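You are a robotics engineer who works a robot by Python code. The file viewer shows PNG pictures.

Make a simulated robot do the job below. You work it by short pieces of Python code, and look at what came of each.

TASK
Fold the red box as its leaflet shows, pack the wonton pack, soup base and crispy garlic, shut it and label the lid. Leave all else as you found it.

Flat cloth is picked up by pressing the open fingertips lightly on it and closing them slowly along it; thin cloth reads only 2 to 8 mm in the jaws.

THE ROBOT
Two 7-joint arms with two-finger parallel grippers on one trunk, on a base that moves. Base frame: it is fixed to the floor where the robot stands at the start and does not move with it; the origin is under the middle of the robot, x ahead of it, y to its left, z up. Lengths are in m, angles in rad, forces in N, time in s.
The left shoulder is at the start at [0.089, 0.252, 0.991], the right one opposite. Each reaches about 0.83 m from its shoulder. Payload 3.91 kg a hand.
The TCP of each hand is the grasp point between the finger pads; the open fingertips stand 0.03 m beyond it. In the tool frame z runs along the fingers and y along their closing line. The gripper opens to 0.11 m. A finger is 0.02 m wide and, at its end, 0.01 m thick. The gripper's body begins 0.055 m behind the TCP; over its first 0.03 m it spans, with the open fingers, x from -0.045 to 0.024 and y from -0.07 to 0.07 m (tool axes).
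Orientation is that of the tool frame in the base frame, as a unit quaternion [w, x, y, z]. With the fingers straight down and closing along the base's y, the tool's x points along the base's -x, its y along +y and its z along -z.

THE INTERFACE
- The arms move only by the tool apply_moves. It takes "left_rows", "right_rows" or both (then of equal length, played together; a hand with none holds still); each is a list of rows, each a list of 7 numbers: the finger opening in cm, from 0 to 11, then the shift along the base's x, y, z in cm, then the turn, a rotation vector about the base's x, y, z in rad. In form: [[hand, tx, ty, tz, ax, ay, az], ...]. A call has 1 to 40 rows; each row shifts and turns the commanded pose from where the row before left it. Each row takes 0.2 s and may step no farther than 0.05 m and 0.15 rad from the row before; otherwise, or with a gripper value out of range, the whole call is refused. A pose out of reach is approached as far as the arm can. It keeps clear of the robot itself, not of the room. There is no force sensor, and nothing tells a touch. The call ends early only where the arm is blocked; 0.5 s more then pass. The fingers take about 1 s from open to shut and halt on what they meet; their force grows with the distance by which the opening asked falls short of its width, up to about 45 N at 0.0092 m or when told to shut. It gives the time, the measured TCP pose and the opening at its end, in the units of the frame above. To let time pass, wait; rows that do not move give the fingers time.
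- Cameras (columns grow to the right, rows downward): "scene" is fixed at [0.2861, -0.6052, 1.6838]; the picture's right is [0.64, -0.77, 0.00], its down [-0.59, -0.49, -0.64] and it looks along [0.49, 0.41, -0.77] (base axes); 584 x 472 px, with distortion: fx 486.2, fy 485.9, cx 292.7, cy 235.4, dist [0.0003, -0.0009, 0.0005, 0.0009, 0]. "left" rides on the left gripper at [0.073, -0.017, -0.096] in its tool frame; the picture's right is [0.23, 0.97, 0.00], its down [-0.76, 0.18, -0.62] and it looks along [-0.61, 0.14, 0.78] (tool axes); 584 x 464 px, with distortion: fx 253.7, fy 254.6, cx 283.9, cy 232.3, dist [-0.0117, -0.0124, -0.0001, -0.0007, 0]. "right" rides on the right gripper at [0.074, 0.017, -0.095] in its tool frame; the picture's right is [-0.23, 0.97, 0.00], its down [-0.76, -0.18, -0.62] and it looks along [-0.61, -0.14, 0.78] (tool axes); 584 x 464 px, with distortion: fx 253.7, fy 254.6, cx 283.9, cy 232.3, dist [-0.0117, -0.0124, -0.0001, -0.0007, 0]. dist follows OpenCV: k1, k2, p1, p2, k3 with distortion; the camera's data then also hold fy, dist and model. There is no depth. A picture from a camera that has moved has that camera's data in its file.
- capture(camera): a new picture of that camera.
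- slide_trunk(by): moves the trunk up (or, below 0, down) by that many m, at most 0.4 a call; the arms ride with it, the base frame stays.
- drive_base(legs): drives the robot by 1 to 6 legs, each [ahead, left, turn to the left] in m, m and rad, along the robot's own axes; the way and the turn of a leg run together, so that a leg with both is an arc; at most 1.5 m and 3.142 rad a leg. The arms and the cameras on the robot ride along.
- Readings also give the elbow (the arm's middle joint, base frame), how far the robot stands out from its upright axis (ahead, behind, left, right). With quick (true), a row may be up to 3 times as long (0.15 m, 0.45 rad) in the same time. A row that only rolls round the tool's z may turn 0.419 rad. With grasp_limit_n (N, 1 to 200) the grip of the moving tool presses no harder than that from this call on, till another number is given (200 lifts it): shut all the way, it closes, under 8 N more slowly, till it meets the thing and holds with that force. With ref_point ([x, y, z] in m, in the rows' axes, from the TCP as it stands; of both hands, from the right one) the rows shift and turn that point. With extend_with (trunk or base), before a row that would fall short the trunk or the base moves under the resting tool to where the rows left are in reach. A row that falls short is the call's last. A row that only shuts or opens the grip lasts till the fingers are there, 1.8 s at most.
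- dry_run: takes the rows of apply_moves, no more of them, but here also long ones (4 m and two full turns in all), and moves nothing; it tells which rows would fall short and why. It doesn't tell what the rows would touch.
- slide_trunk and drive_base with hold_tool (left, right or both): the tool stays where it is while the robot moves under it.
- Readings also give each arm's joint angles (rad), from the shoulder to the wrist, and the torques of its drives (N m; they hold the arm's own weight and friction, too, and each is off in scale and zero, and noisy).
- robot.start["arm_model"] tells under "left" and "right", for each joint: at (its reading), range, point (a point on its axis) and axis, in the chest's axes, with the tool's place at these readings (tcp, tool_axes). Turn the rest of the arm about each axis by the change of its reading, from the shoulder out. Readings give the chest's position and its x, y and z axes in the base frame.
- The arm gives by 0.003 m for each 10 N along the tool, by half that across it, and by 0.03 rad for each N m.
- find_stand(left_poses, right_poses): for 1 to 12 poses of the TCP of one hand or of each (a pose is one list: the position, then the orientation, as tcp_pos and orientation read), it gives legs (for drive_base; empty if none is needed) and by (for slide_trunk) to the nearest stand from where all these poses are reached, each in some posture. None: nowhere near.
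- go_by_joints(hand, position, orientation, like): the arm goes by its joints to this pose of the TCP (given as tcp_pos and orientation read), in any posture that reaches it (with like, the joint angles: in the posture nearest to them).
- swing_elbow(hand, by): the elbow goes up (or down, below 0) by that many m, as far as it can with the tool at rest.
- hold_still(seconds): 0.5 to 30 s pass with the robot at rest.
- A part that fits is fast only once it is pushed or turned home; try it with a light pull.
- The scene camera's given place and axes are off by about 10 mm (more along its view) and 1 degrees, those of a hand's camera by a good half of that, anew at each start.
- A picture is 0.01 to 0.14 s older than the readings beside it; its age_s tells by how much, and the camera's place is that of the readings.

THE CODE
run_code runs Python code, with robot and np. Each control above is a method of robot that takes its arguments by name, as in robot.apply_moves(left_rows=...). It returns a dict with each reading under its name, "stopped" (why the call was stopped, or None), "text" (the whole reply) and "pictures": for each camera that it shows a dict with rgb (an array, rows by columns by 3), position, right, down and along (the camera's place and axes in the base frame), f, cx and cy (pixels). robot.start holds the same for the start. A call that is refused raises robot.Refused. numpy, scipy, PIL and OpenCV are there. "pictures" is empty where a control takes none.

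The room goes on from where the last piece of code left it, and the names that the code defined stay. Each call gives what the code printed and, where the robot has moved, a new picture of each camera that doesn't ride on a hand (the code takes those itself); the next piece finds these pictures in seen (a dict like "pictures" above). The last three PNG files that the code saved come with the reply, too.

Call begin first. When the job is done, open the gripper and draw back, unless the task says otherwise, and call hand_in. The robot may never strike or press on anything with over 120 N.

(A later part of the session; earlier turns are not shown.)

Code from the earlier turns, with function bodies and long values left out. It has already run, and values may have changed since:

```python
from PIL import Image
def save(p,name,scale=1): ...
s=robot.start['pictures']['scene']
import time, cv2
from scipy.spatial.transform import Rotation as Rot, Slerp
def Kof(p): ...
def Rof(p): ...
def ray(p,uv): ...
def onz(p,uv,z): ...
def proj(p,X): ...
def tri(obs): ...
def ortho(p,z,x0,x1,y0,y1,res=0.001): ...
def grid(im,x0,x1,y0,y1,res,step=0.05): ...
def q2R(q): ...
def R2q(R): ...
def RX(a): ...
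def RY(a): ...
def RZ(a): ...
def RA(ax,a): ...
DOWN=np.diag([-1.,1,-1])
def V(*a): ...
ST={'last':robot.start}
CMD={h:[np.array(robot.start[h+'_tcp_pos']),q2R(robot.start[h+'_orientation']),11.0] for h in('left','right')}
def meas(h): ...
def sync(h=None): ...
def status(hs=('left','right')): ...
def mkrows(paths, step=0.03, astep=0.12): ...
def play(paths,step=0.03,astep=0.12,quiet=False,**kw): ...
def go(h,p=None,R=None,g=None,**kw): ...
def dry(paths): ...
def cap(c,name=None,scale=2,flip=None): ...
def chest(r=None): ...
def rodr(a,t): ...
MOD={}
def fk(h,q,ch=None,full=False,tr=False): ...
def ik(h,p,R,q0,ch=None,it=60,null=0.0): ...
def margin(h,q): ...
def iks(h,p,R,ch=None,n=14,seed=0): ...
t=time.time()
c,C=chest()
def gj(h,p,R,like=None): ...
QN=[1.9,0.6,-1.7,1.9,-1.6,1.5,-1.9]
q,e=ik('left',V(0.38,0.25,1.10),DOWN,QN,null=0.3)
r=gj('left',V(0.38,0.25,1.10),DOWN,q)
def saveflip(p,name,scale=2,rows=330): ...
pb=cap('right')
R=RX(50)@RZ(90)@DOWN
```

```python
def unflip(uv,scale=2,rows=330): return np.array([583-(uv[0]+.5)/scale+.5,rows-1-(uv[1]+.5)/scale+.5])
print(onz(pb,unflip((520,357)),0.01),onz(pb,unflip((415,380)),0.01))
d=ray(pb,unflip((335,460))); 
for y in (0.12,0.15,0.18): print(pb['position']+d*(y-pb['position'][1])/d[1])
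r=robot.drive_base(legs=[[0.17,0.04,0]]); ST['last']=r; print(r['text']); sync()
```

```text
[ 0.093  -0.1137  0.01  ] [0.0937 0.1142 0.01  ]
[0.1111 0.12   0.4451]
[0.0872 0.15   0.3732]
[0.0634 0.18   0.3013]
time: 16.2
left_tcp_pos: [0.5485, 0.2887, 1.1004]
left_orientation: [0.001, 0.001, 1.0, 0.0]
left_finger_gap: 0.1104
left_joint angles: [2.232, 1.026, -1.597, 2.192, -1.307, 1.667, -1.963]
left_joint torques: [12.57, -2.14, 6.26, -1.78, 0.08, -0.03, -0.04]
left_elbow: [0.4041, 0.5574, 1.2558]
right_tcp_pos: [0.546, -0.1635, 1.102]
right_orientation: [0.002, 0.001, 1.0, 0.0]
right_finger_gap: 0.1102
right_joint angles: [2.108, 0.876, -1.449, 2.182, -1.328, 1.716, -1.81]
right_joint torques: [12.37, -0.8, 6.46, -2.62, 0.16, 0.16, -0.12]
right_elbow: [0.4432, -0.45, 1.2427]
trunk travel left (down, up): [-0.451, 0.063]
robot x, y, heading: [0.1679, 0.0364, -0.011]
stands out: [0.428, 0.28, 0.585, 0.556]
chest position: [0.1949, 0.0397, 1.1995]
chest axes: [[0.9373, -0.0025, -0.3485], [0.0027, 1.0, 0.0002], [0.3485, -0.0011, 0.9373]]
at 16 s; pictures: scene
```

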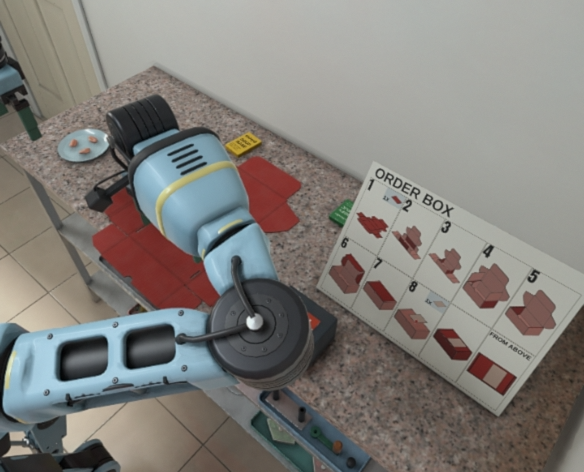

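```python
SURV=[]
def snap(h):
    robot.hold_still(seconds=0.5)
    r=robot.capture(camera=h); ST['last']=r; p=r['pictures'][h]; p['hand']=h
    p['tcp']=np.array(r[h+'_tcp_pos']); p['Rt']=q2R(r[h+'_orientation']); return p
go('right',V(0.48,-0.28,1.12),DOWN,quiet=True)
for p,R in [(V(0.56,0.22,1.05),DOWN),(V(0.56,0.06,1.10),DOWN),(V(0.66,0.08,1.10),RY(-15)@DOWN),(V(0.78,0.12,1.06),RY(-20)@DOWN),(V(0.70,0.28,1.03),RY(-15)@RZ(25)@DOWN),(V(0.62,0.20,0.98),RZ(-40)@DOWN)]:
    ok=go('left',p,R); SURV.append(snap('left'))
    if not ok: break
def sheet(ps,name,rows=330,cols=2,scale=1.4):
    ims=[cv2.resize(np.ascontiguousarray(p['rgb'][:rows][::-1,::-1]),None,fx=scale,fy=scale,interpolation=cv2.INTER_CUBIC) for p in ps]
    while len(ims)%cols: ims.append(np.zeros_like(ims[0]))
    Image.fromarray(np.vstack([np.hstack(ims[i:i+cols]) for i in range(0,len(ims),cols)])).save(name)
sheet(SURV,'a.png')
```

```text
left p [0.5595 0.2202 1.0493] err mm [-0.5  0.2 -0.7] rot err [ 0.1  0.  -0.1] gap 0.1104 q [2.117, 0.815, -1.635, 2.162, -1.422, 1.56, -1.799] elbow [0.4605, 0.511, 1.238]
Traceback (most recent call last):
  File "code11", line 9, in <module>
    ok=go('left',p,R); SURV.append(snap('left'))
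                                   ~~~~^^^^^^^^
  File "code11", line 6, in snap
    p['tcp']=np.array(r[h+'_tcp_pos']); p['Rt']=q2R(r[h+'_orientation']); return p
                      ~^^^^^^^^^^^^^^
KeyError: 'left_tcp_pos'
at 19 s; pictures: scene
```

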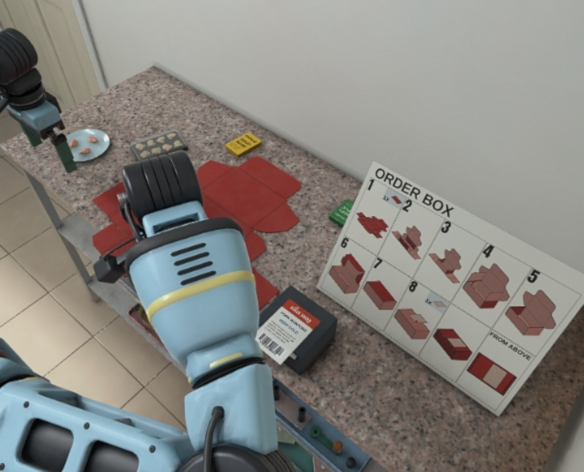

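```python
def snap(h,wait=0.5):
    r=robot.hold_still(seconds=wait); ST['last']=r
    p=robot.capture(camera=h)['pictures'][h]; p['hand']=h
    if h!='scene': p['tcp']=np.array(r[h+'_tcp_pos']); p['Rt']=q2R(r[h+'_orientation'])
    return p
def sheet(ps,name,rows=330,cols=2,scale=1.4):
    ims=[cv2.resize(np.ascontiguousarray(p['rgb'][:rows][::-1,::-1]),None,fx=scale,fy=scale,interpolation=cv2.INTER_CUBIC) for p in ps]
    while len(ims)%cols: ims.append(np.zeros_like(ims[0]))
    Image.fromarray(np.vstack([np.hstack(ims[i:i+cols]) for i in range(0,len(ims),cols)])).save(name)
SURV=[snap('left')]
for p,R in [(V(0.56,0.06,1.10),DOWN),(V(0.66,0.08,1.10),RY(-15)@DOWN),(V(0.78,0.12,1.06),RY(-20)@DOWN),(V(0.70,0.28,1.03),RY(-15)@RZ(25)@DOWN),(V(0.62,0.20,0.98),RZ(-40)@DOWN)]:
    ok=go('left',p,R); SURV.append(snap('left'))
    if not ok: break
sheet(SURV,'a.png')
```

```text
left p [0.5589 0.06   1.0999] err mm [-1.1  0.  -0.1] rot err [ 0.1 -0.1 -0.1] gap 0.1104 q [2.206, 0.319, -1.566, 1.883, -1.297, 1.58, -1.576] elbow [0.5319, 0.3668, 1.2825]
left p [0.6593 0.0797 1.0981] err mm [-0.7 -0.3 -1.9] rot err [ 0.2  0.1 -0.1] gap 0.1104 q [2.218, 0.347, -1.655, 1.745, -1.557, 1.497, -1.745] elbow [0.5274, 0.374, 1.2836]
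left p [0.7811 0.1199 1.0587] err mm [ 1.1 -0.1 -1.3] rot err [-0.3  0.1 -0.2] gap 0.1104 q [2.105, 0.335, -1.703, 1.389, -1.698, 1.354, -2.061] elbow [0.5324, 0.3719, 1.2444]
left p [0.7    0.2804 1.0278] err mm [ 0.   0.4 -2.2] rot err [-0.2  0.1  0. ] gap 0.1104 q [2.087, 0.846, -1.724, 1.836, -1.695, 1.367, -1.695] elbow [0.4551, 0.5195, 1.2283]
left p [0.6202 0.1998 0.9795] err mm [ 0.2 -0.2 -0.5] rot err [ 0.1 -0.  -0.1] gap 0.1104 q [2.044, 0.679, -1.777, 1.927, -1.536, 1.414, -2.602] elbow [0.4932, 0.4762, 1.2183]
at 31 s; pictures: scene, a.png
```

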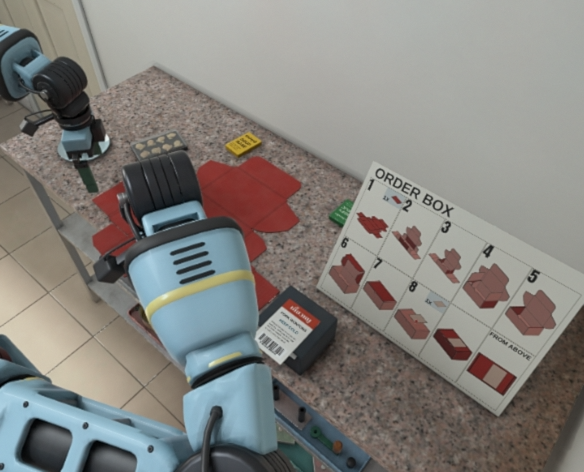

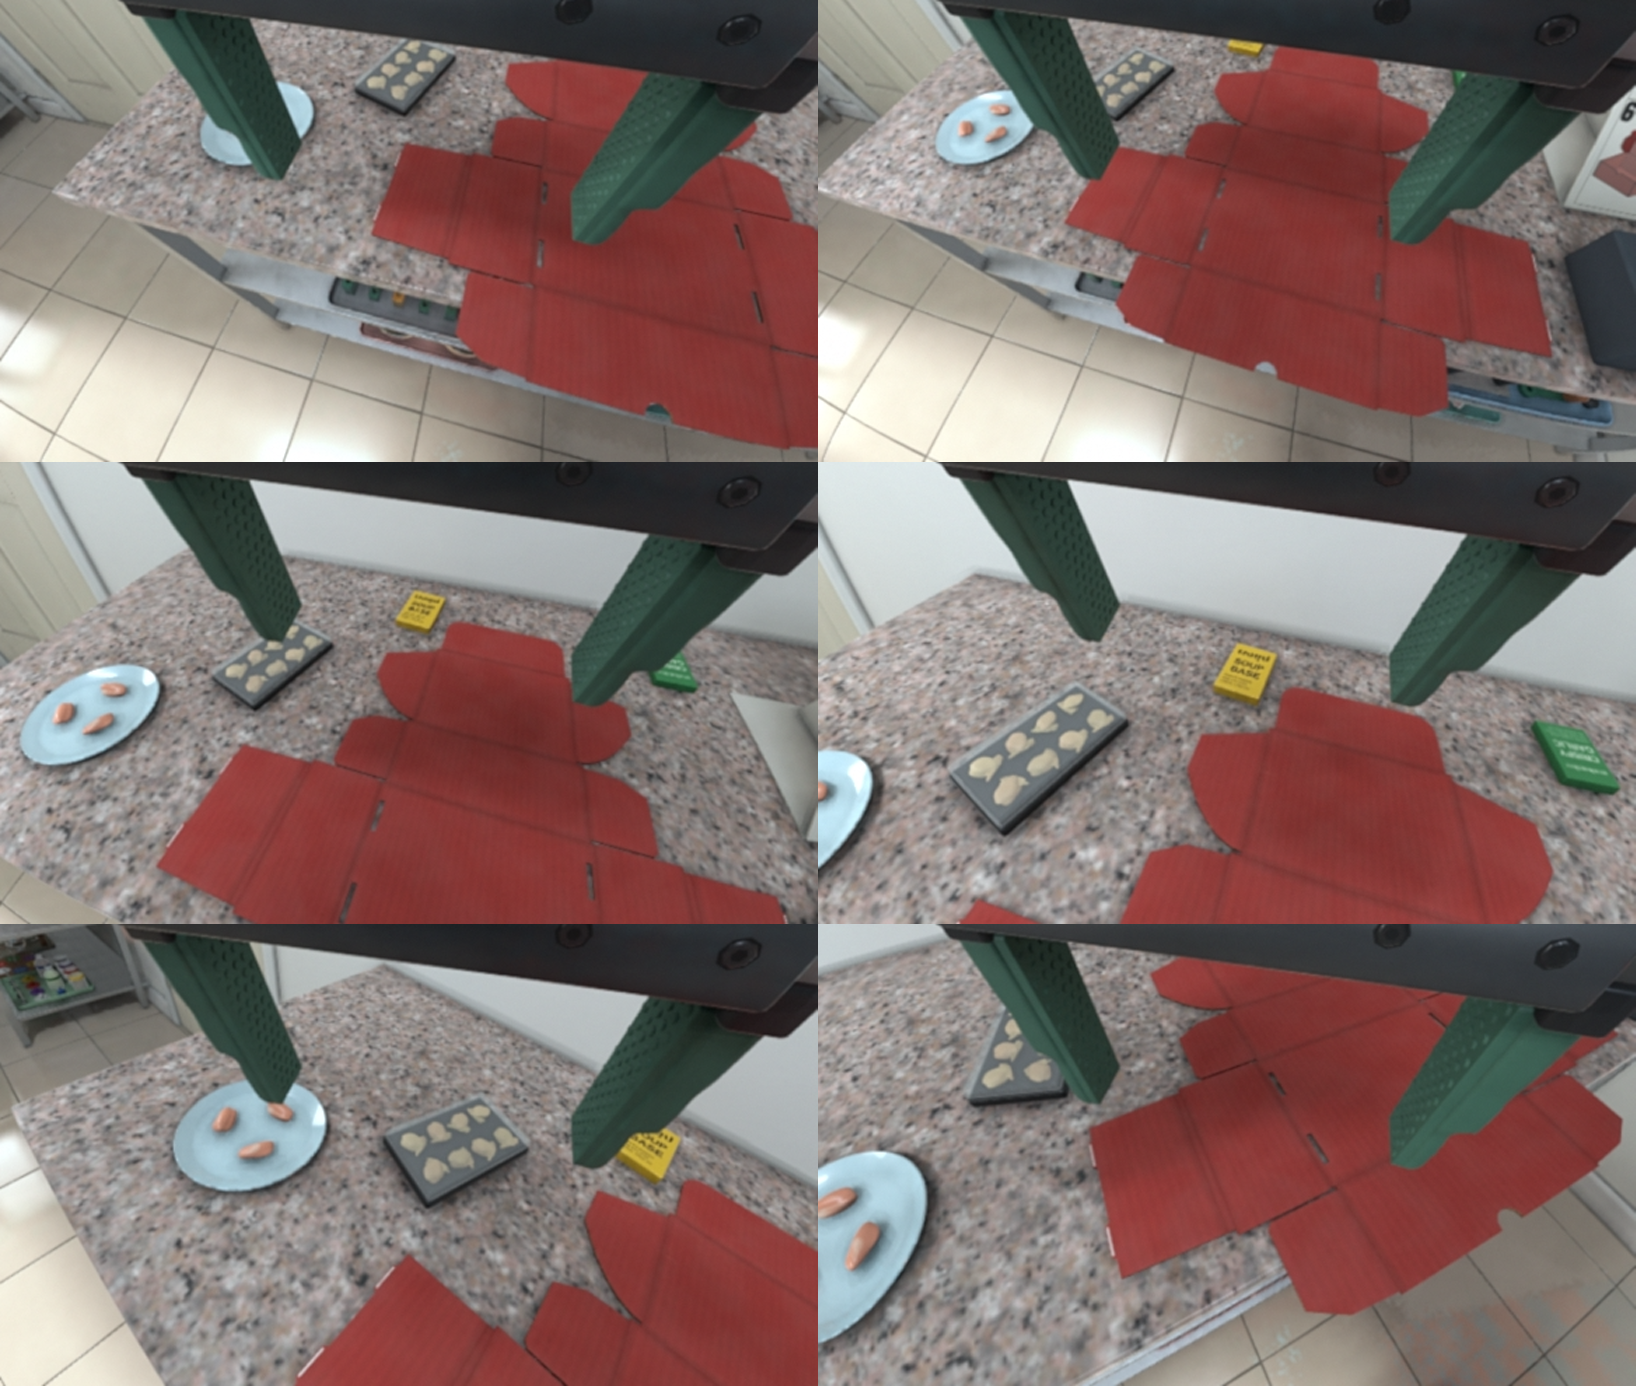

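```python
go('left',V(0.55,0.36,1.08),DOWN,quiet=True)
SR=[]
for p,R in [(V(0.55,-0.14,1.05),DOWN),(V(0.56,0.03,1.10),DOWN),(V(0.66,0.03,1.08),RY(-15)@DOWN),(V(0.78,0.0,1.05),RY(-20)@DOWN),(V(0.66,0.05,1.0),RZ(30)@DOWN),(V(0.66,-0.04,1.0),RY(-10)@RZ(-25)@DOWN),(V(0.60,-0.2,1.05),RY(-20)@DOWN),(V(0.62,-0.28,1.06),RY(-40)@DOWN),(V(0.62,-0.44,1.06),RY(-40)@DOWN)]:
    ok=go('right',p,R); SR.append(snap('right'))
    if not ok: break
sheet(SR[:6],'a.png'); sheet(SR[6:],'b.png',cols=1,scale=2)
```

```text
right p [ 0.5499 -0.1407  1.0496] err mm [-0.1 -0.7 -0.4] rot err [-0.2 -0.1 -0.2] gap 0.1102 q [2.004, 0.815, -1.529, 2.189, -1.466, 1.623, -1.763] elbow [0.4613, -0.4347, 1.2205]
right p [0.5605 0.0318 1.1007] err mm [0.5 1.8 0.7] rot err [-0.3 -0.2 -0.2] gap 0.1102 q [2.073, 0.269, -1.459, 1.843, -1.388, 1.681, -1.55] elbow [0.5377, -0.2736, 1.2528]
right p [0.6607 0.0304 1.0794] err mm [ 0.7  0.4 -0.6] rot err [-0.3  0.1 -0.2] gap 0.1102 q [2.082, 0.255, -1.562, 1.681, -1.672, 1.569, -1.716] elbow [0.5404, -0.2686, 1.2486]
right p [ 0.7806 -0.      1.0506] err mm [ 0.6 -0.   0.6] rot err [-0.1  0.2 -0.2] gap 0.1102 q [2.012, 0.213, -1.611, 1.29, -1.789, 1.414, -2.042] elbow [0.5399, -0.2575, 1.2231]
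right p [0.6602 0.0504 0.9997] err mm [ 0.2  0.4 -0.3] rot err [ 0.  -0.1  0.1] gap 0.1102 q [1.929, 0.161, -1.593, 1.452, -1.564, 1.548, -2.379] elbow [0.547, -0.2353, 1.1959]
right p [ 0.6598 -0.0396  0.9994] err mm [-0.2  0.4 -0.6] rot err [-0.   0.4 -0.1] gap 0.1102 q [1.953, 0.447, -1.628, 1.778, -1.721, 1.484, -1.363] elbow [0.5265, -0.3298, 1.2022]
right p [ 0.6001 -0.2009  1.0496] err mm [ 0.1 -0.9 -0.4] rot err [-0.2 -0.1  0.1] gap 0.1102 q [2.094, 1.026, -1.632, 2.281, -1.789, 1.47, -1.878] elbow [0.4098, -0.4802, 1.2235]
right p [ 0.6208 -0.2816  1.0593] err mm [ 0.8 -1.6 -0.7] rot err [-0.3  0.1  0. ] gap 0.1102 q [2.03, 1.346, -1.628, 2.388, -2.152, 1.251, -2.002] elbow [0.3151, -0.5291, 1.2005]
right p [ 0.6218 -0.4407  1.0585] err mm [ 1.8 -0.7 -1.5] rot err [-0.1  0.2  0.1] gap 0.1102 q [1.965, 1.672, -1.564, 2.122, -1.894, 0.991, -2.599] elbow [0.2111, -0.5462, 1.1933]
at 51 s; pictures: scene, a.png, b.png
```

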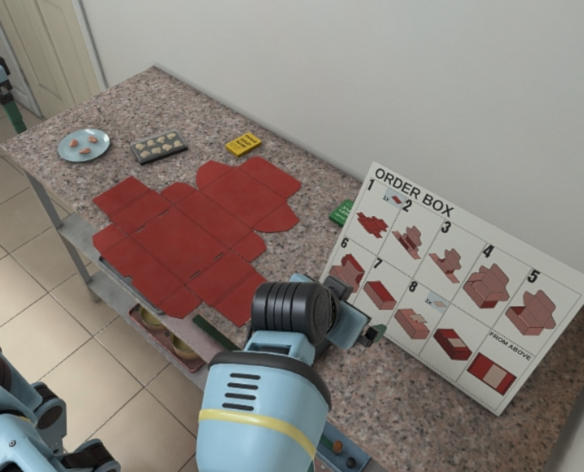

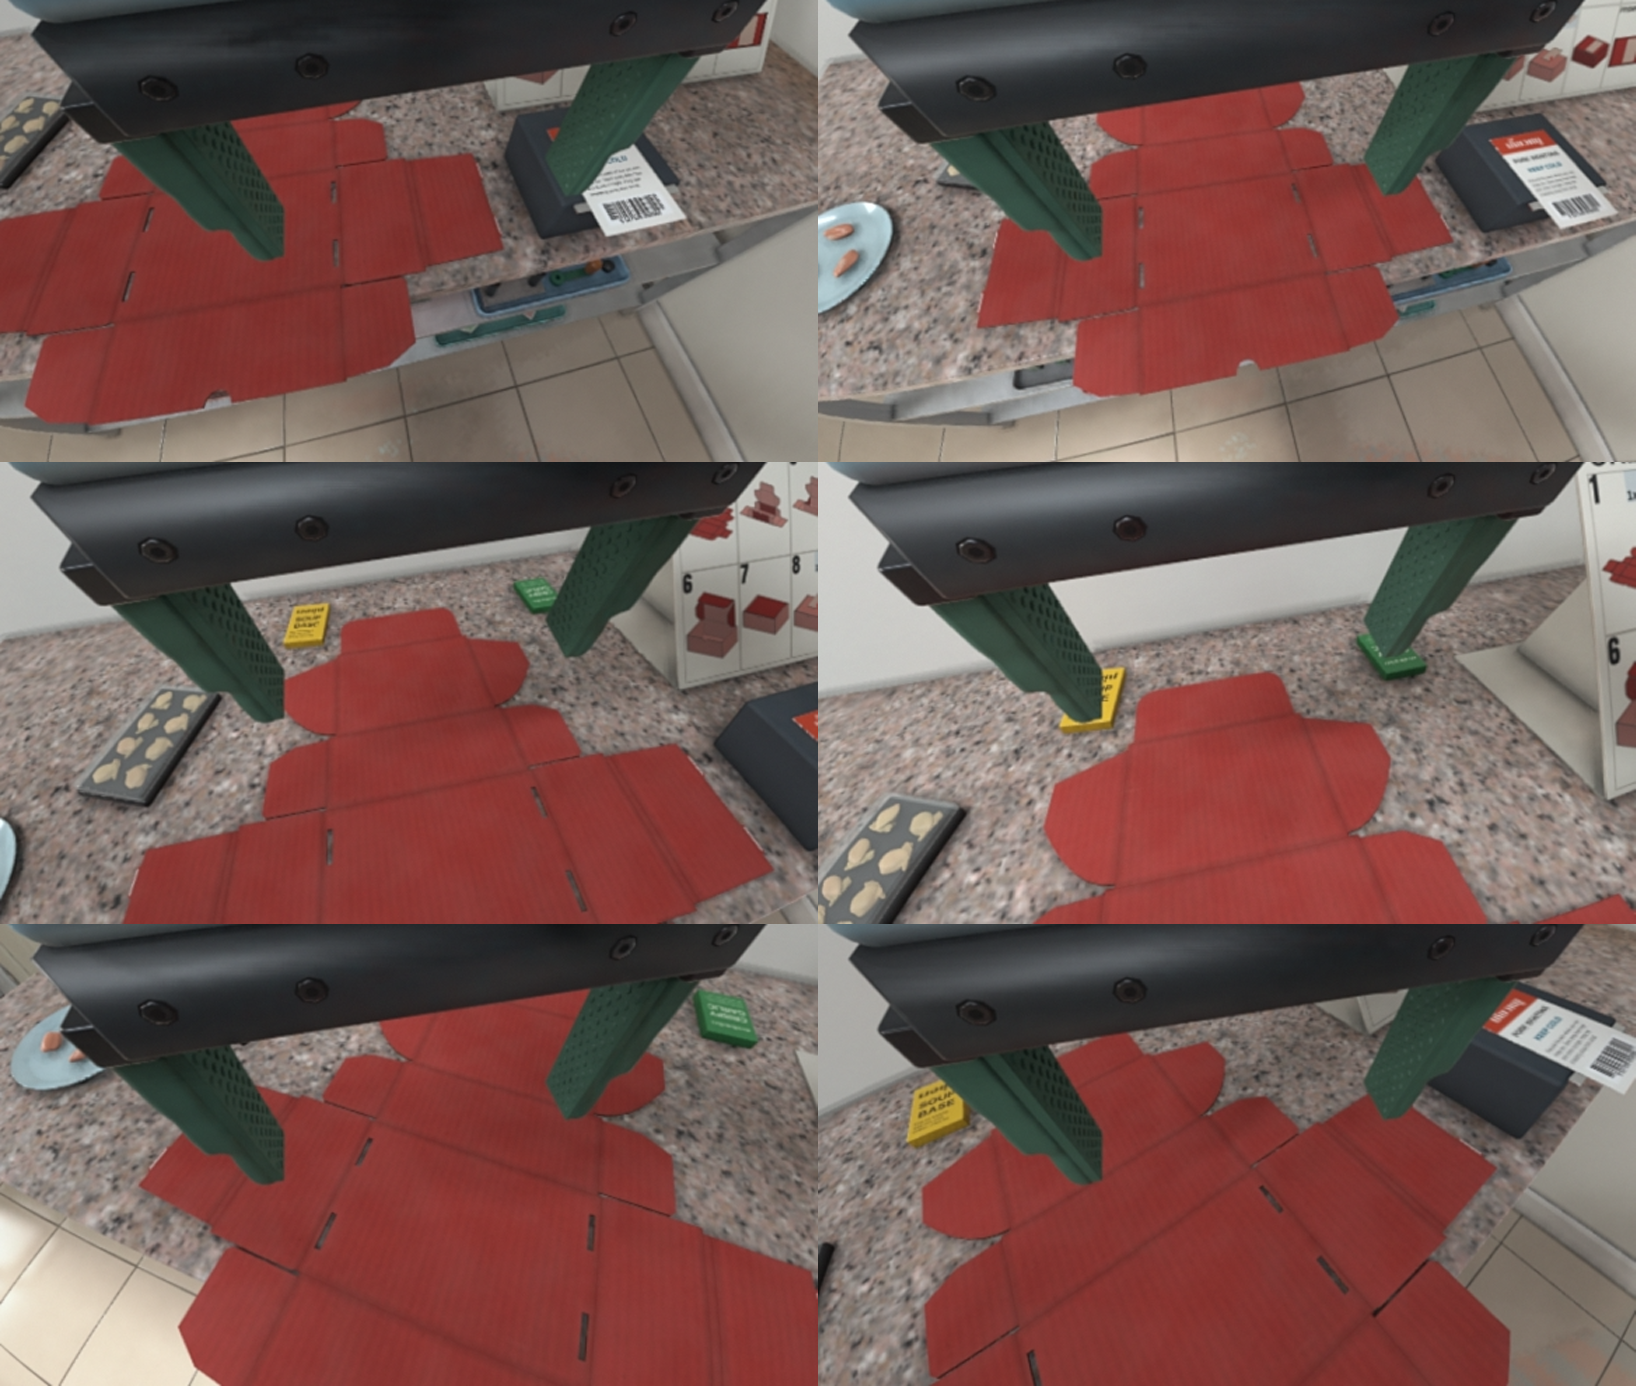

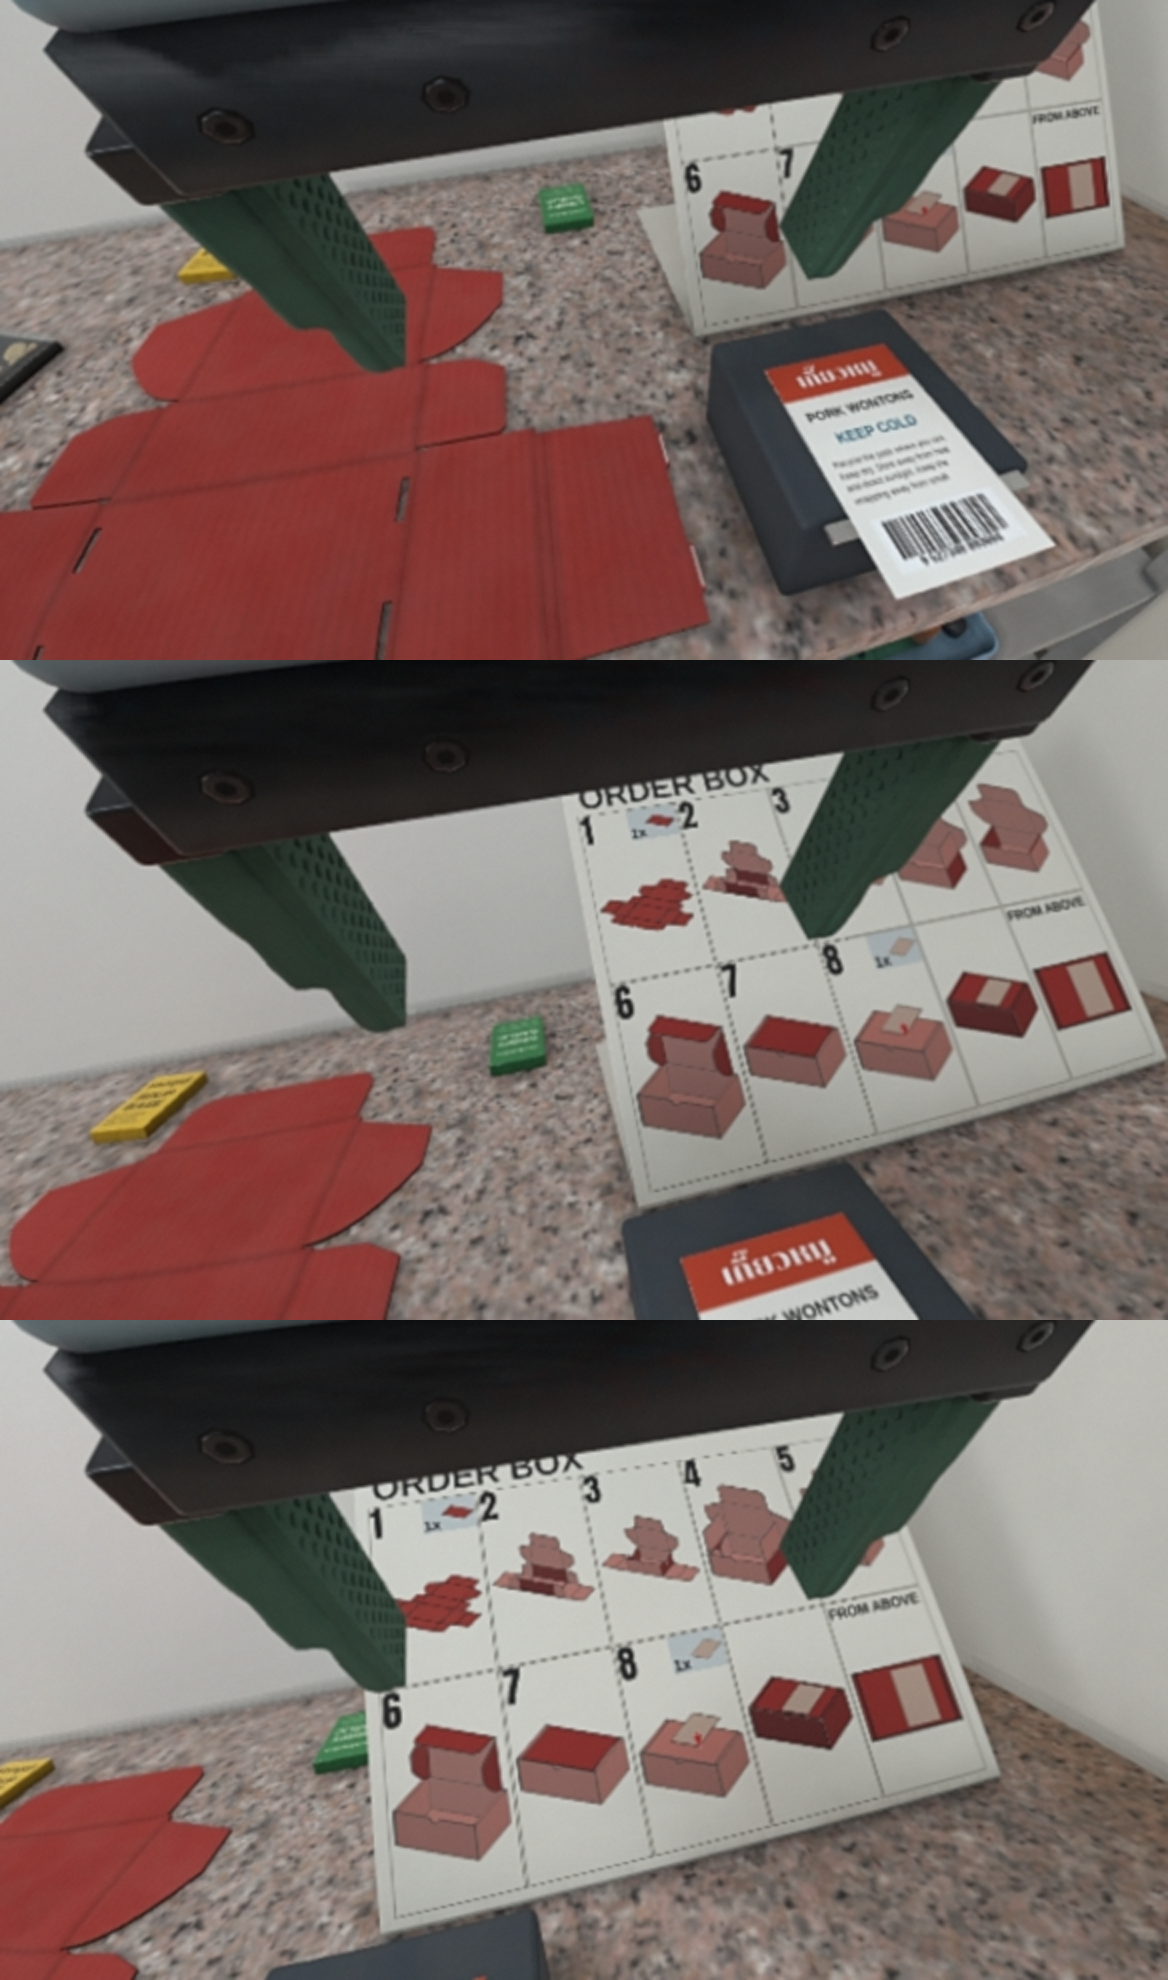

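```python
from scipy.optimize import least_squares
s2=seen['scene']; s2['hand']='scene'; s['hand']='scene'
ALL=SURV+SR[:8]+[s2]
def selfmask(ps):
    st=np.stack([p['rgb'].astype(float) for p in ps]); 
    g=(st[...,1]>st[...,0]+8).mean(0)>0.7
    m=g.astype(np.uint8); m[255:]=1
    sd=st.mean(3).std(0)<9
    m|=(sd&(np.arange(464)[:,None]>200)).astype(np.uint8)
    return cv2.dilate(cv2.morphologyEx(m,cv2.MORPH_OPEN,np.ones((3,3))),np.ones((9,9)))
SM={'left':selfmask(SURV),'right':selfmask(SR[:8]),'scene':np.zeros((472,584),np.uint8)}
BB=(0.57,1.08,-0.22,0.66); RES=0.001
def orthog(p,z):
    rgb=p['rgb'].astype(int)
    bad=(rgb[...,0]>rgb[...,1]+55)|(rgb[...,1]>rgb[...,0]+10)|(rgb[...,2]>rgb[...,0]+14)|(rgb[...,1]>rgb[...,2]+50)
    bad=cv2.morphologyEx(bad.astype(np.uint8),cv2.MORPH_OPEN,np.ones((3,3)))|SM[p['hand']]
    q=dict(p); q['rgb']=(255*(1-bad)).astype(np.uint8)
    m=ortho(q,z,*BB,RES)>200
    g=ortho(p,z,*BB,RES).astype(np.float32).mean(2)
    g=cv2.GaussianBlur(g,(0,0),1.5)-cv2.GaussianBlur(g,(0,0),8)
    return g,m
def match(ps,z,W=20,S=22,thr=0.62):
    O=[orthog(p,z) for p in ps]; M=[]
    for i in range(len(ps)):
        for j in range(i+1,len(ps)):
            both=cv2.erode((O[i][1]&O[j][1]).astype(np.uint8),np.ones((2*W+1,2*W+1)))
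            for r in range(W+S,both.shape[0]-W-S,30):
                for c in range(W+S,both.shape[1]-W-S,30):
                    if not both[r,c]: continue
                    cc=cv2.matchTemplate(O[j][0][r-W-S:r+W+S+1,c-W-S:c+W+S+1],O[i][0][r-W:r+W+1,c-W:c+W+1],cv2.TM_CCOEFF_NORMED)
                    a,b=np.unravel_index(cc.argmax(),cc.shape)
                    if cc[a,b]<thr or a in(0,2*S) or b in (0,2*S): continue
                    da=(cc[a-1,b]-cc[a+1,b])/(2*(cc[a-1,b]-2*cc[a,b]+cc[a+1,b])); db=(cc[a,b-1]-cc[a,b+1])/(2*(cc[a,b-1]-2*cc[a,b]+cc[a,b+1]))
                    Xi=V(BB[1]-r*RES,BB[3]-c*RES,z); Xj=V(BB[1]-(r+a+da-S)*RES,BB[3]-(c+b+db-S)*RES,z)
                    M.append((i,j,proj(ps[i],Xi),proj(ps[j],Xj)))
    return M
def corr(p,x):
    q=dict(p); R=Rof(p); q['position']=p['position']+R@x[:3]; R2=R@Rot.from_rotvec(x[3:6]).as_matrix()
    q['right'],q['down'],q['along']=R2.T; return q
IDX={'left':0,'right':6,'scene':12}
def bundle(M,x0):
    pairs={}
    for i,j,a,b in M: pairs.setdefault((i,j),[]).append(np.r_[a,b])
    pairs={k:np.array(v) for k,v in pairs.items()}
    def f(x):
        ps=[corr(p,x[IDX[p['hand']]:][:6]) for p in ALL]; out=[]
        for (i,j),v in pairs.items():
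            out.append((np.atleast_2d(onz(ps[i],v[:,:2],x[18]))-np.atleast_2d(onz(ps[j],v[:,2:],x[18])))[:,:2].ravel()*1000)
        out.append(x[:18]*np.tile([150,150,150,80,80,80],3))
        return np.concatenate(out)
    o=least_squares(f,x0,loss='soft_l1',f_scale=1.0,x_scale=0.01); e=f(o.x)[:-18]
    print(len(M),'median err mm',np.median(np.abs(e)),np.percentile(np.abs(e),90)); return o.x
CAL=np.r_[np.zeros(18),0.826]
for it in range(2):
    ps=[corr(p,CAL[IDX[p['hand']]:][:6]) for p in ALL]
    M=match(ps,CAL[18],S=22 if it==0 else 6,thr=0.65 if it==0 else 0.6)
    CAL=bundle(M,CAL); print(CAL[:18].reshape(3,6),CAL[18])
```

```text
954 median err mm 0.9119282589552524 2.477056017380086
[[ 0.0038  0.0003  0.0079 -0.0037  0.0021  0.0054]
 [ 0.0079  0.0069  0.0033 -0.0003 -0.0066 -0.0096]
 [ 0.0386  0.0087 -0.0119 -0.0061 -0.0115  0.0258]] 0.8000439509871522
1368 median err mm 0.8621368286289566 2.093561979148298
[[ 0.0038 -0.0006  0.0089 -0.004   0.0018  0.005 ]
 [ 0.0077  0.0068  0.0046  0.0011 -0.007  -0.0095]
 [ 0.0396  0.0101 -0.0103 -0.0059 -0.0109  0.0256]] 0.7975423044688155
at 51 s; pictures: none, as the robot has not moved
```

```python
ps=[corr(p,CAL[IDX[p['hand']]:][:6]) for p in ALL]
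import collections
D=collections.defaultdict(list)
for i,j,a,b in M: D[(i,j)].append((onz(ps[i],a,CAL[18])-onz(ps[j],b,CAL[18]))[:2]*1000)
for k,v in sorted(D.items()):
    if len(v)>8 or k[1]==14: print(k,len(v),np.round(np.median(v,0),1),np.round(np.std(v,0),1))
b=(0.48,1.1,-0.3,0.6)
ims=[ortho(ps[i],CAL[18],*b,0.0012) for i in (1,2,8,14)]
ims=[grid(i,*b,0.0012) for i in ims]
Image.fromarray(np.vstack([np.hstack(ims[:2]),np.hstack(ims[2:])])).save('a.png')
```

```text
(0, 1) 26 [ 0.9 -1.3] [0.3 0.1]
(0, 2) 15 [-1.2  0.2] [0.2 0.4]
(0, 4) 32 [-0.5 -0.7] [0.2 0.5]
(0, 5) 11 [-0.6 -0.9] [0.1 0.1]
(0, 7) 13 [ 0.6 -0. ] [0.3 0.1]
(0, 14) 1 [-0.9 -1.1] [0. 0.]
(1, 2) 11 [-1.8  1.6] [0.3 0.1]
(1, 4) 27 [-1.3  0.6] [0.5 0.4]
(1, 7) 9 [-0.1  1.3] [0.1 0.2]
(1, 10) 10 [0.2 2.2] [0.5 0.3]
(2, 3) 77 [ 1.7 -0.9] [1.  0.3]
(2, 4) 58 [ 0.3 -1.4] [0.5 2. ]
(2, 5) 26 [ 0.5 -1.1] [0.9 1.6]
(2, 7) 27 [ 1.8 -0.1] [0.2 0.3]
(2, 8) 40 [ 0.8 -1.4] [0.4 0.7]
(2, 9) 32 [-0.  -0.7] [1.  1.2]
(2, 10) 16 [2.1 0.5] [0.8 0.6]
(2, 11) 20 [ 0.3 -0.4] [0.4 0.4]
(2, 12) 29 [-0.6 -1.1] [0.3 0.7]
(2, 13) 15 [1.4 0.3] [0.4 0.3]
(2, 14) 13 [ 0.2 -0.2] [1.9 2.6]
(3, 4) 55 [-1.4 -0.3] [0.8 1.1]
(3, 5) 16 [-1.2 -0.3] [0.1 0.2]
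(3, 7) 13 [0.2 1.3] [0.3 0.3]
(3, 8) 74 [-0.7 -0. ] [1.6 0.8]
(3, 9) 46 [-1.6  0.1] [0.4 2. ]
(3, 11) 15 [-1.2  0.2] [0.5 0.3]
(3, 12) 31 [-2.3 -0.3] [0.7 0.6]
(3, 13) 19 [0. 1.] [0.4 0.2]
(3, 14) 14 [-0.4  1.2] [1.6 2.3]
(4, 5) 27 [0.  0.2] [1.2 0.4]
(4, 7) 21 [1.3 1.3] [0.2 0.2]
(4, 8) 37 [0.7 0.1] [0.5 1.1]
(4, 9) 27 [-0.2  0.3] [0.3 0.6]
(4, 12) 17 [-0.4  0.1] [0.6 1.3]
(4, 14) 7 [ 1.9 -0.9] [2.3 1.6]
(5, 7) 15 [1.3 1. ] [0.1 0.3]
(5, 8) 18 [ 0.3 -0.4] [0.8 1.2]
(6, 14) 1 [-2.4 -1.9] [0. 0.]
(7, 8) 9 [-1.  -1.6] [0.2 0.4]
(7, 10) 10 [0.3 0.9] [0.4 0.7]
(7, 14) 1 [-2.1 -1.7] [0. 0.]
(8, 9) 29 [-1.2  0.6] [1.9 1.4]
(8, 12) 15 [-2.5 -0.5] [0.3 0.1]
(8, 13) 14 [0.2 0.3] [0.4 0.3]
(8, 14) 19 [-0.5  0.3] [1.6 1.9]
(9, 11) 16 [0.2 0.1] [0.6 0.7]
(9, 12) 42 [-0.7 -0.8] [0.6 0.5]
(9, 13) 21 [ 1.3 -0.5] [0.5 0.7]
(9, 14) 21 [ 0.5 -0.7] [1.4 1.3]
(10, 14) 6 [-3.4  0.3] [0.3 0.6]
(11, 12) 16 [-0.8 -0.6] [0.3 0.8]
(11, 14) 4 [ 0.2 -0.4] [0.1 0.6]
(12, 13) 19 [2.6 0.7] [0.6 0.5]
(12, 14) 18 [2.  0.8] [1.1 0.9]
(13, 14) 17 [-0.7  0. ] [1.1 1.2]
at 51 s; pictures: a.png
```

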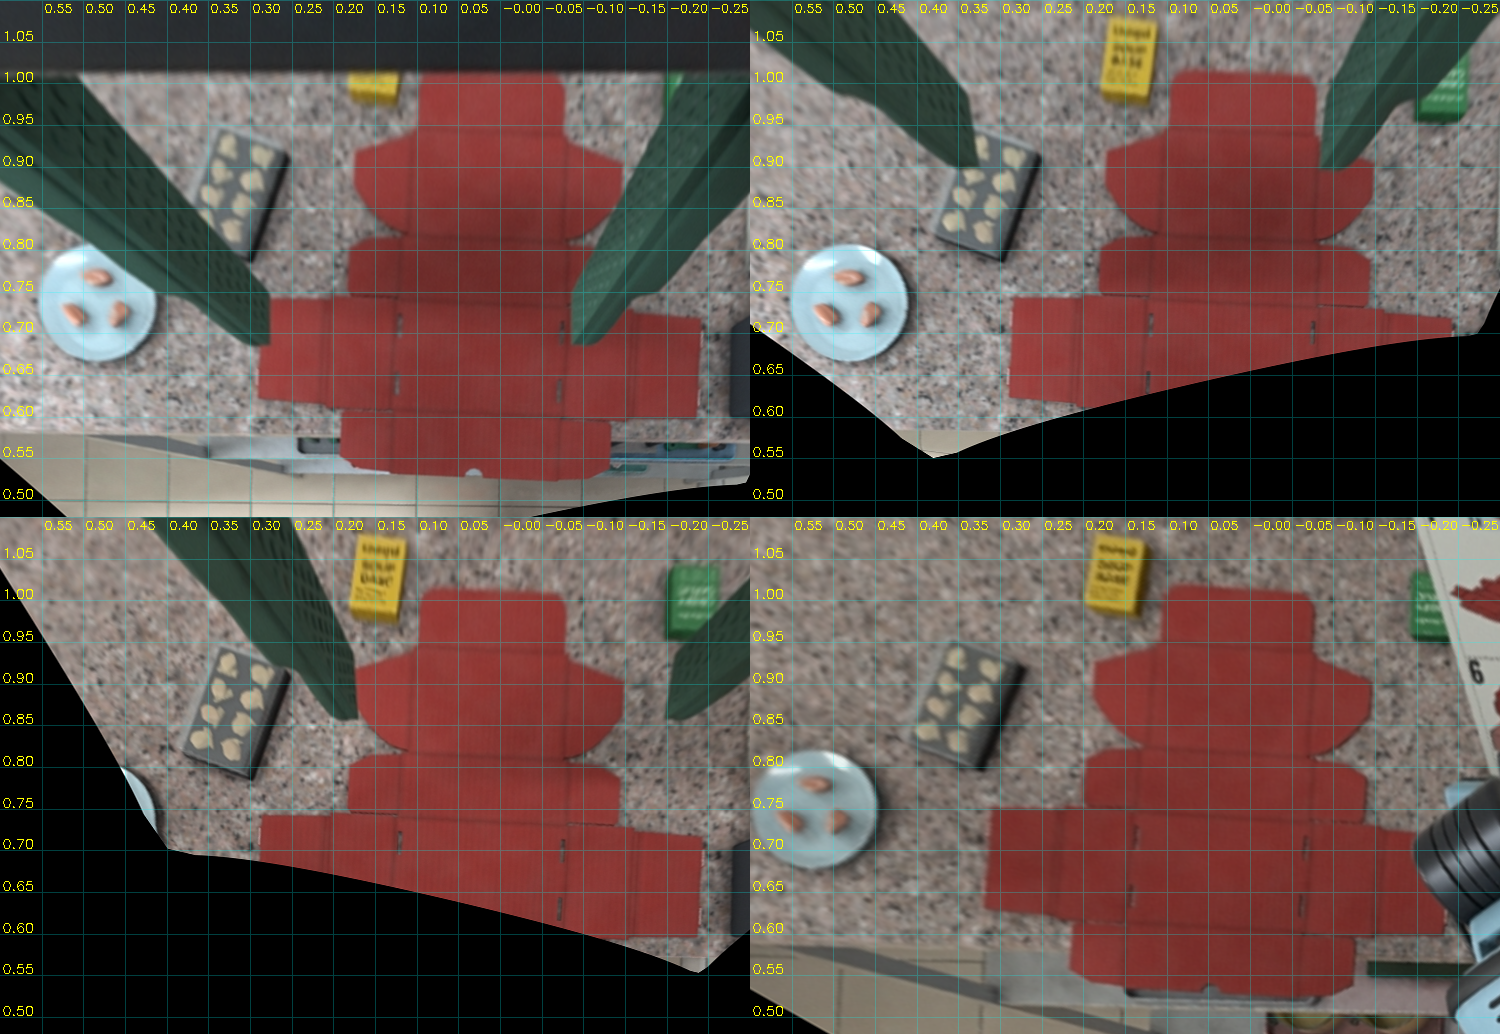

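```python
def mosaic(ps,z,b,res):
    acc=0;W=0
    xs=np.arange(b[1],b[0],-res); ys=np.arange(b[3],b[2],-res); Y,X=np.meshgrid(ys,xs)
    for p in ps:
        q=dict(p); mm=(255*(1-SM[p['hand']])).astype(np.uint8); mm[:3]=0; mm[:,:3]=0; mm[:,-3:]=0; q['rgb']=mm
        m=ortho(q,z,*b,res)>200
        d=np.sqrt((X-p['position'][0])**2+(Y-p['position'][1])**2+(z-p['position'][2])**2)
        w=m*np.minimum(cv2.distanceTransform(m.astype(np.uint8),cv2.DIST_L2,3)/20,1)*((p['position'][2]-z)/d**2)**6
        acc=acc+ortho(p,z,*b,res)*w[...,None]; W=W+w
    return np.clip(acc/(W[...,None]+1e-9),0,255).astype(np.uint8)
b=(0.50,1.10,-0.32,0.40)
mo=mosaic(ps[:14],CAL[18]+0.0025,b,0.0005)
mo2=np.clip((mo.astype(float)-40)*1.6,0,255).astype(np.uint8)
Image.fromarray(mo2).save('a.png')
print(mo.shape)
```

```text
(1201, 1440, 3)
at 51 s; pictures: a.png
```

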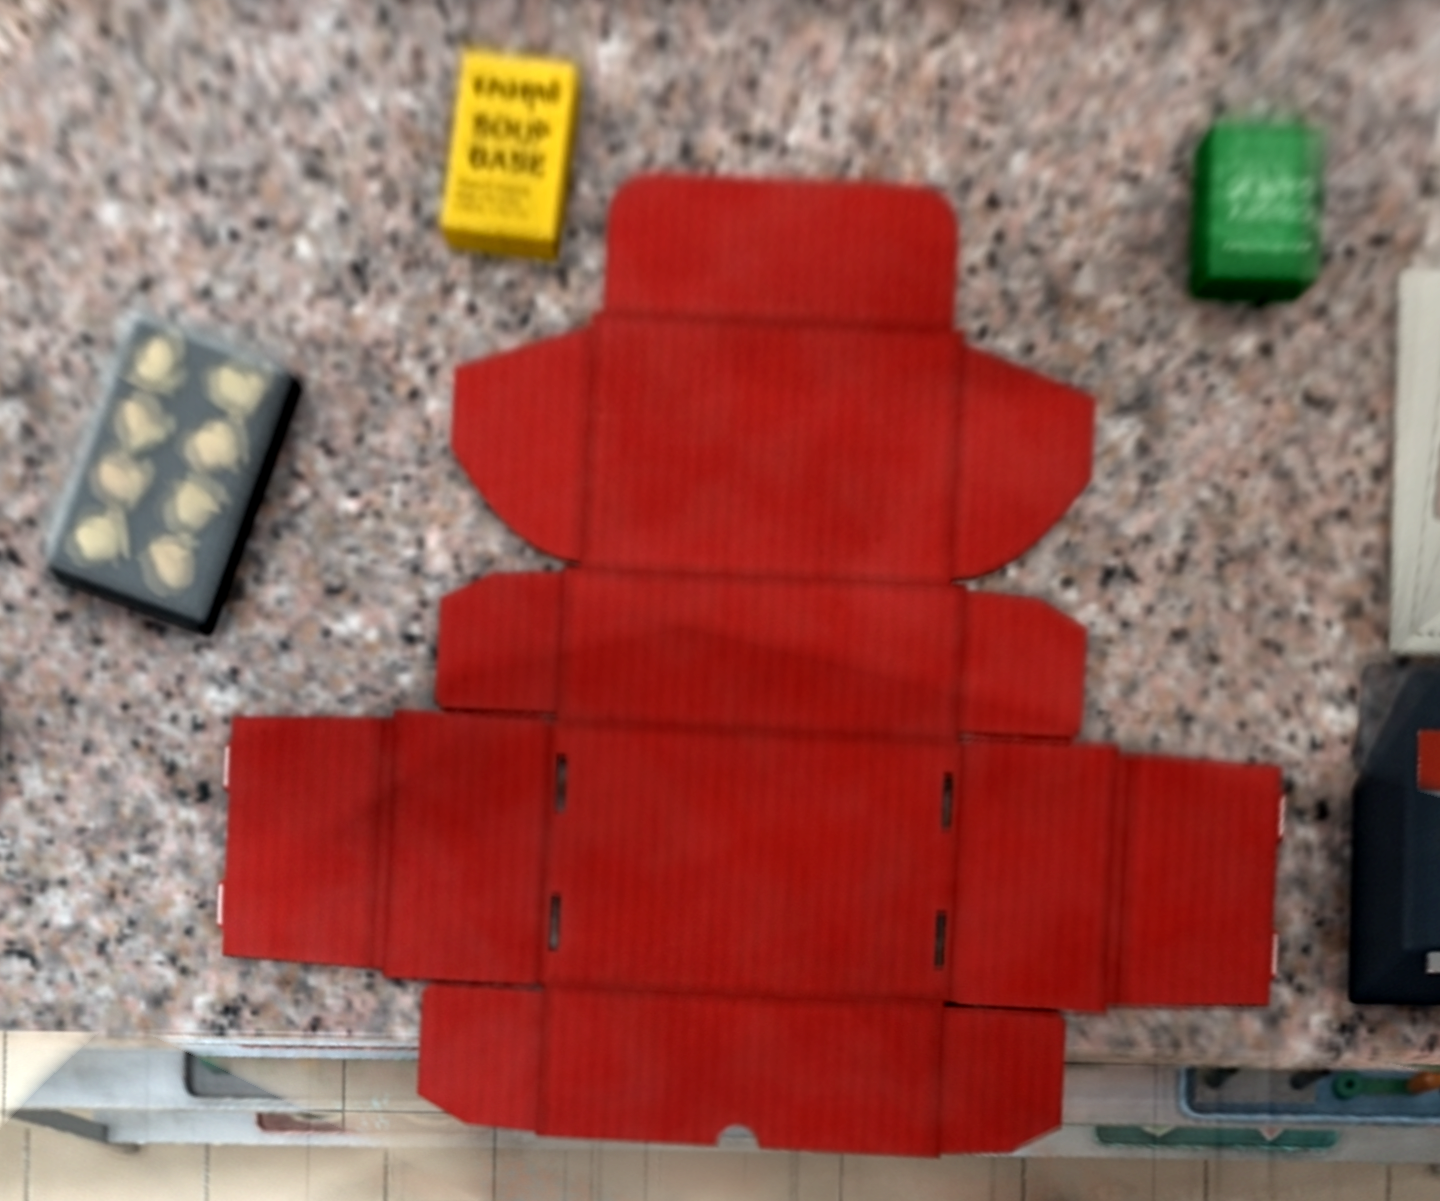

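```python
def C(p): return corr(p,CAL[IDX[p['hand']]:][:6])
go('right',V(0.55,-0.25,1.08),RY(-10)@DOWN,quiet=True)
R=RZ(75)@RY(-55)@DOWN
for o in iks('right',V(0.62,-0.02,1.05),R): print(np.round(o[0],2),np.round(o[1],2),np.round(o[2],2))
R2=RZ(-90)@RY(80)@DOWN
for o in iks('right',V(0.62,-0.02,1.1),R2): print('b',np.round(o[0],2),np.round(o[1],2),np.round(o[2],2))
dry({'right':[(V(0.62,-0.02,1.05),R)]})
dry({'right':[(V(0.62,-0.02,1.1),R2)]})
```

```text
0.41 [ 1.2   0.69 -0.8   2.1   1.38 -1.09 -0.21] [ 0.43 -0.41  1.03]
0.21 [-0.85  2.36  1.01  2.1   1.94 -0.24 -0.33] [ 0.45 -0.43  1.27]
0.16 [ 0.98  0.43 -0.47  2.1  -1.9   1.42  2.84] [ 0.41 -0.34  0.96]
0.08 [-0.65  2.49  0.75  2.1  -0.02  0.1   1.73] [ 0.46 -0.4   1.33]
0.07 [ 2.56  0.59 -2.49  2.1  -2.35 -0.14 -2.18] [ 0.46 -0.38  1.35]
0.05 [-0.62  2.51  0.71  2.1   0.36  0.1   1.37] [ 0.46 -0.39  1.33]
b 0.57 [ 1.    0.53 -0.49  1.94  1.83 -1.11  2.39] [ 0.41 -0.37  0.97]
b 0.57 [ 1.03  0.58 -0.56  1.94 -1.26  1.04 -0.77] [ 0.41 -0.38  0.99]
b 0.57 [ 1.28  0.79 -0.93  1.94 -0.96  0.77 -0.94] [ 0.42 -0.43  1.06]
b 0.57 [ 1.58  0.89 -1.32  1.94 -0.61  0.6  -1.21] [ 0.43 -0.45  1.12]
b 0.26 [ 2.33  0.75 -2.3   1.94 -2.52 -0.6   0.9 ] [ 0.46 -0.42  1.28]
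right hand would fall short: row 3 (row 3: joint 7 at its end (1 is at the shoulder); short by 0.02 m and 0.14 rad; another posture of the arm reaches the last pose; with extend_with the robot looks for a place from which the rows are in reach)
every row is in reach
at 53 s; pictures: scene
```

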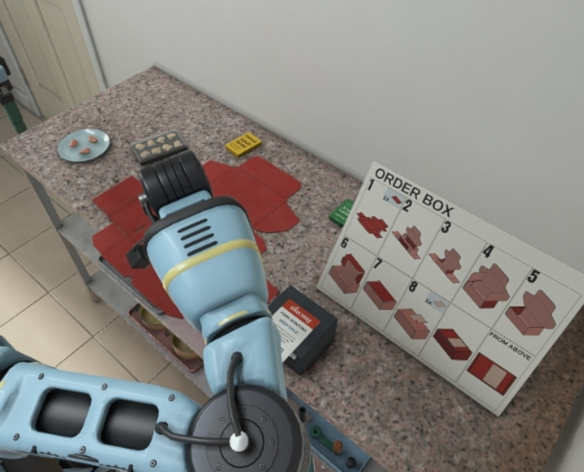

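```python
R2=RZ(-90)@RY(85)@DOWN
go('right',V(0.61,-0.02,1.08),R2)
go('left',V(0.60,0.17,1.0),DOWN,g=4)
a=C(snap('right')); la=meas('left')
go('left',V(0.60,0.17,1.0),RZ(90)@DOWN,g=4)
b_=C(snap('right')); lb=meas('left')
def planeview(p,O,ex,ey,w,h,res):
    # image with ex to the right, ey down, centred on O
    xs=np.arange(-w/2,w/2,res); ys=np.arange(-h/2,h/2,res); X,Y=np.meshgrid(xs,ys)
    P=O+X[...,None]*ex+Y[...,None]*ey
    uv=proj(p,P.reshape(-1,3)).reshape(*X.shape,2).astype(np.float32)
    im=cv2.remap(p['rgb'],uv[...,0],uv[...,1],cv2.INTER_CUBIC); ov=im.copy()
    for k in np.arange(-30,31):
        c=int(round((k*0.01+w/2)/res)); r=int(round((k*0.01+h/2)/res)); col=(255,255,0) if k%5==0 else (0,255,255)
        cv2.line(ov,(c,0),(c,im.shape[0]),col,1); cv2.line(ov,(0,r),(im.shape[1],r),col,1)
    return cv2.addWeighted(im,0.8,ov,0.2,0)
i1=planeview(a,la[0]-0.05*la[1][:,2],-la[1][:,0],la[1][:,2],0.24,0.24,0.0003)
i2=planeview(b_,lb[0]-0.05*lb[1][:,2],-lb[1][:,1],lb[1][:,2],0.24,0.24,0.0003)
Image.fromarray(np.hstack([i1,i2])).save('a.png')
Image.fromarray(np.hstack([a['rgb'],b_['rgb']])).save('b.png')
```

```text
right p [ 0.6103 -0.0209  1.0804] err mm [ 0.3 -0.9  0.4] rot err [ 0.  -0.   0.2] gap 0.1102 q [1.541, 0.908, -1.395, 1.953, -0.379, 0.548, -1.491] elbow [0.4264, -0.4554, 1.1158]
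left p [0.5997 0.1707 0.9994] err mm [-0.3  0.7 -0.6] rot err [ 0.1 -0.2  0. ] gap 0.0396 q [2.056, 0.62, -1.756, 1.97, -1.511, 1.431, -1.803] elbow [0.4989, 0.4575, 1.2305]
left p [0.5996 0.1712 0.9994] err mm [-0.4  1.2 -0.6] rot err [ 0.2 -0.   0.2] gap 0.0396 q [2.11, 0.613, -1.806, 1.972, -1.482, 1.395, -0.232] elbow [0.5012, 0.458, 1.2408]
at 63 s; pictures: scene, a.png, b.png
```

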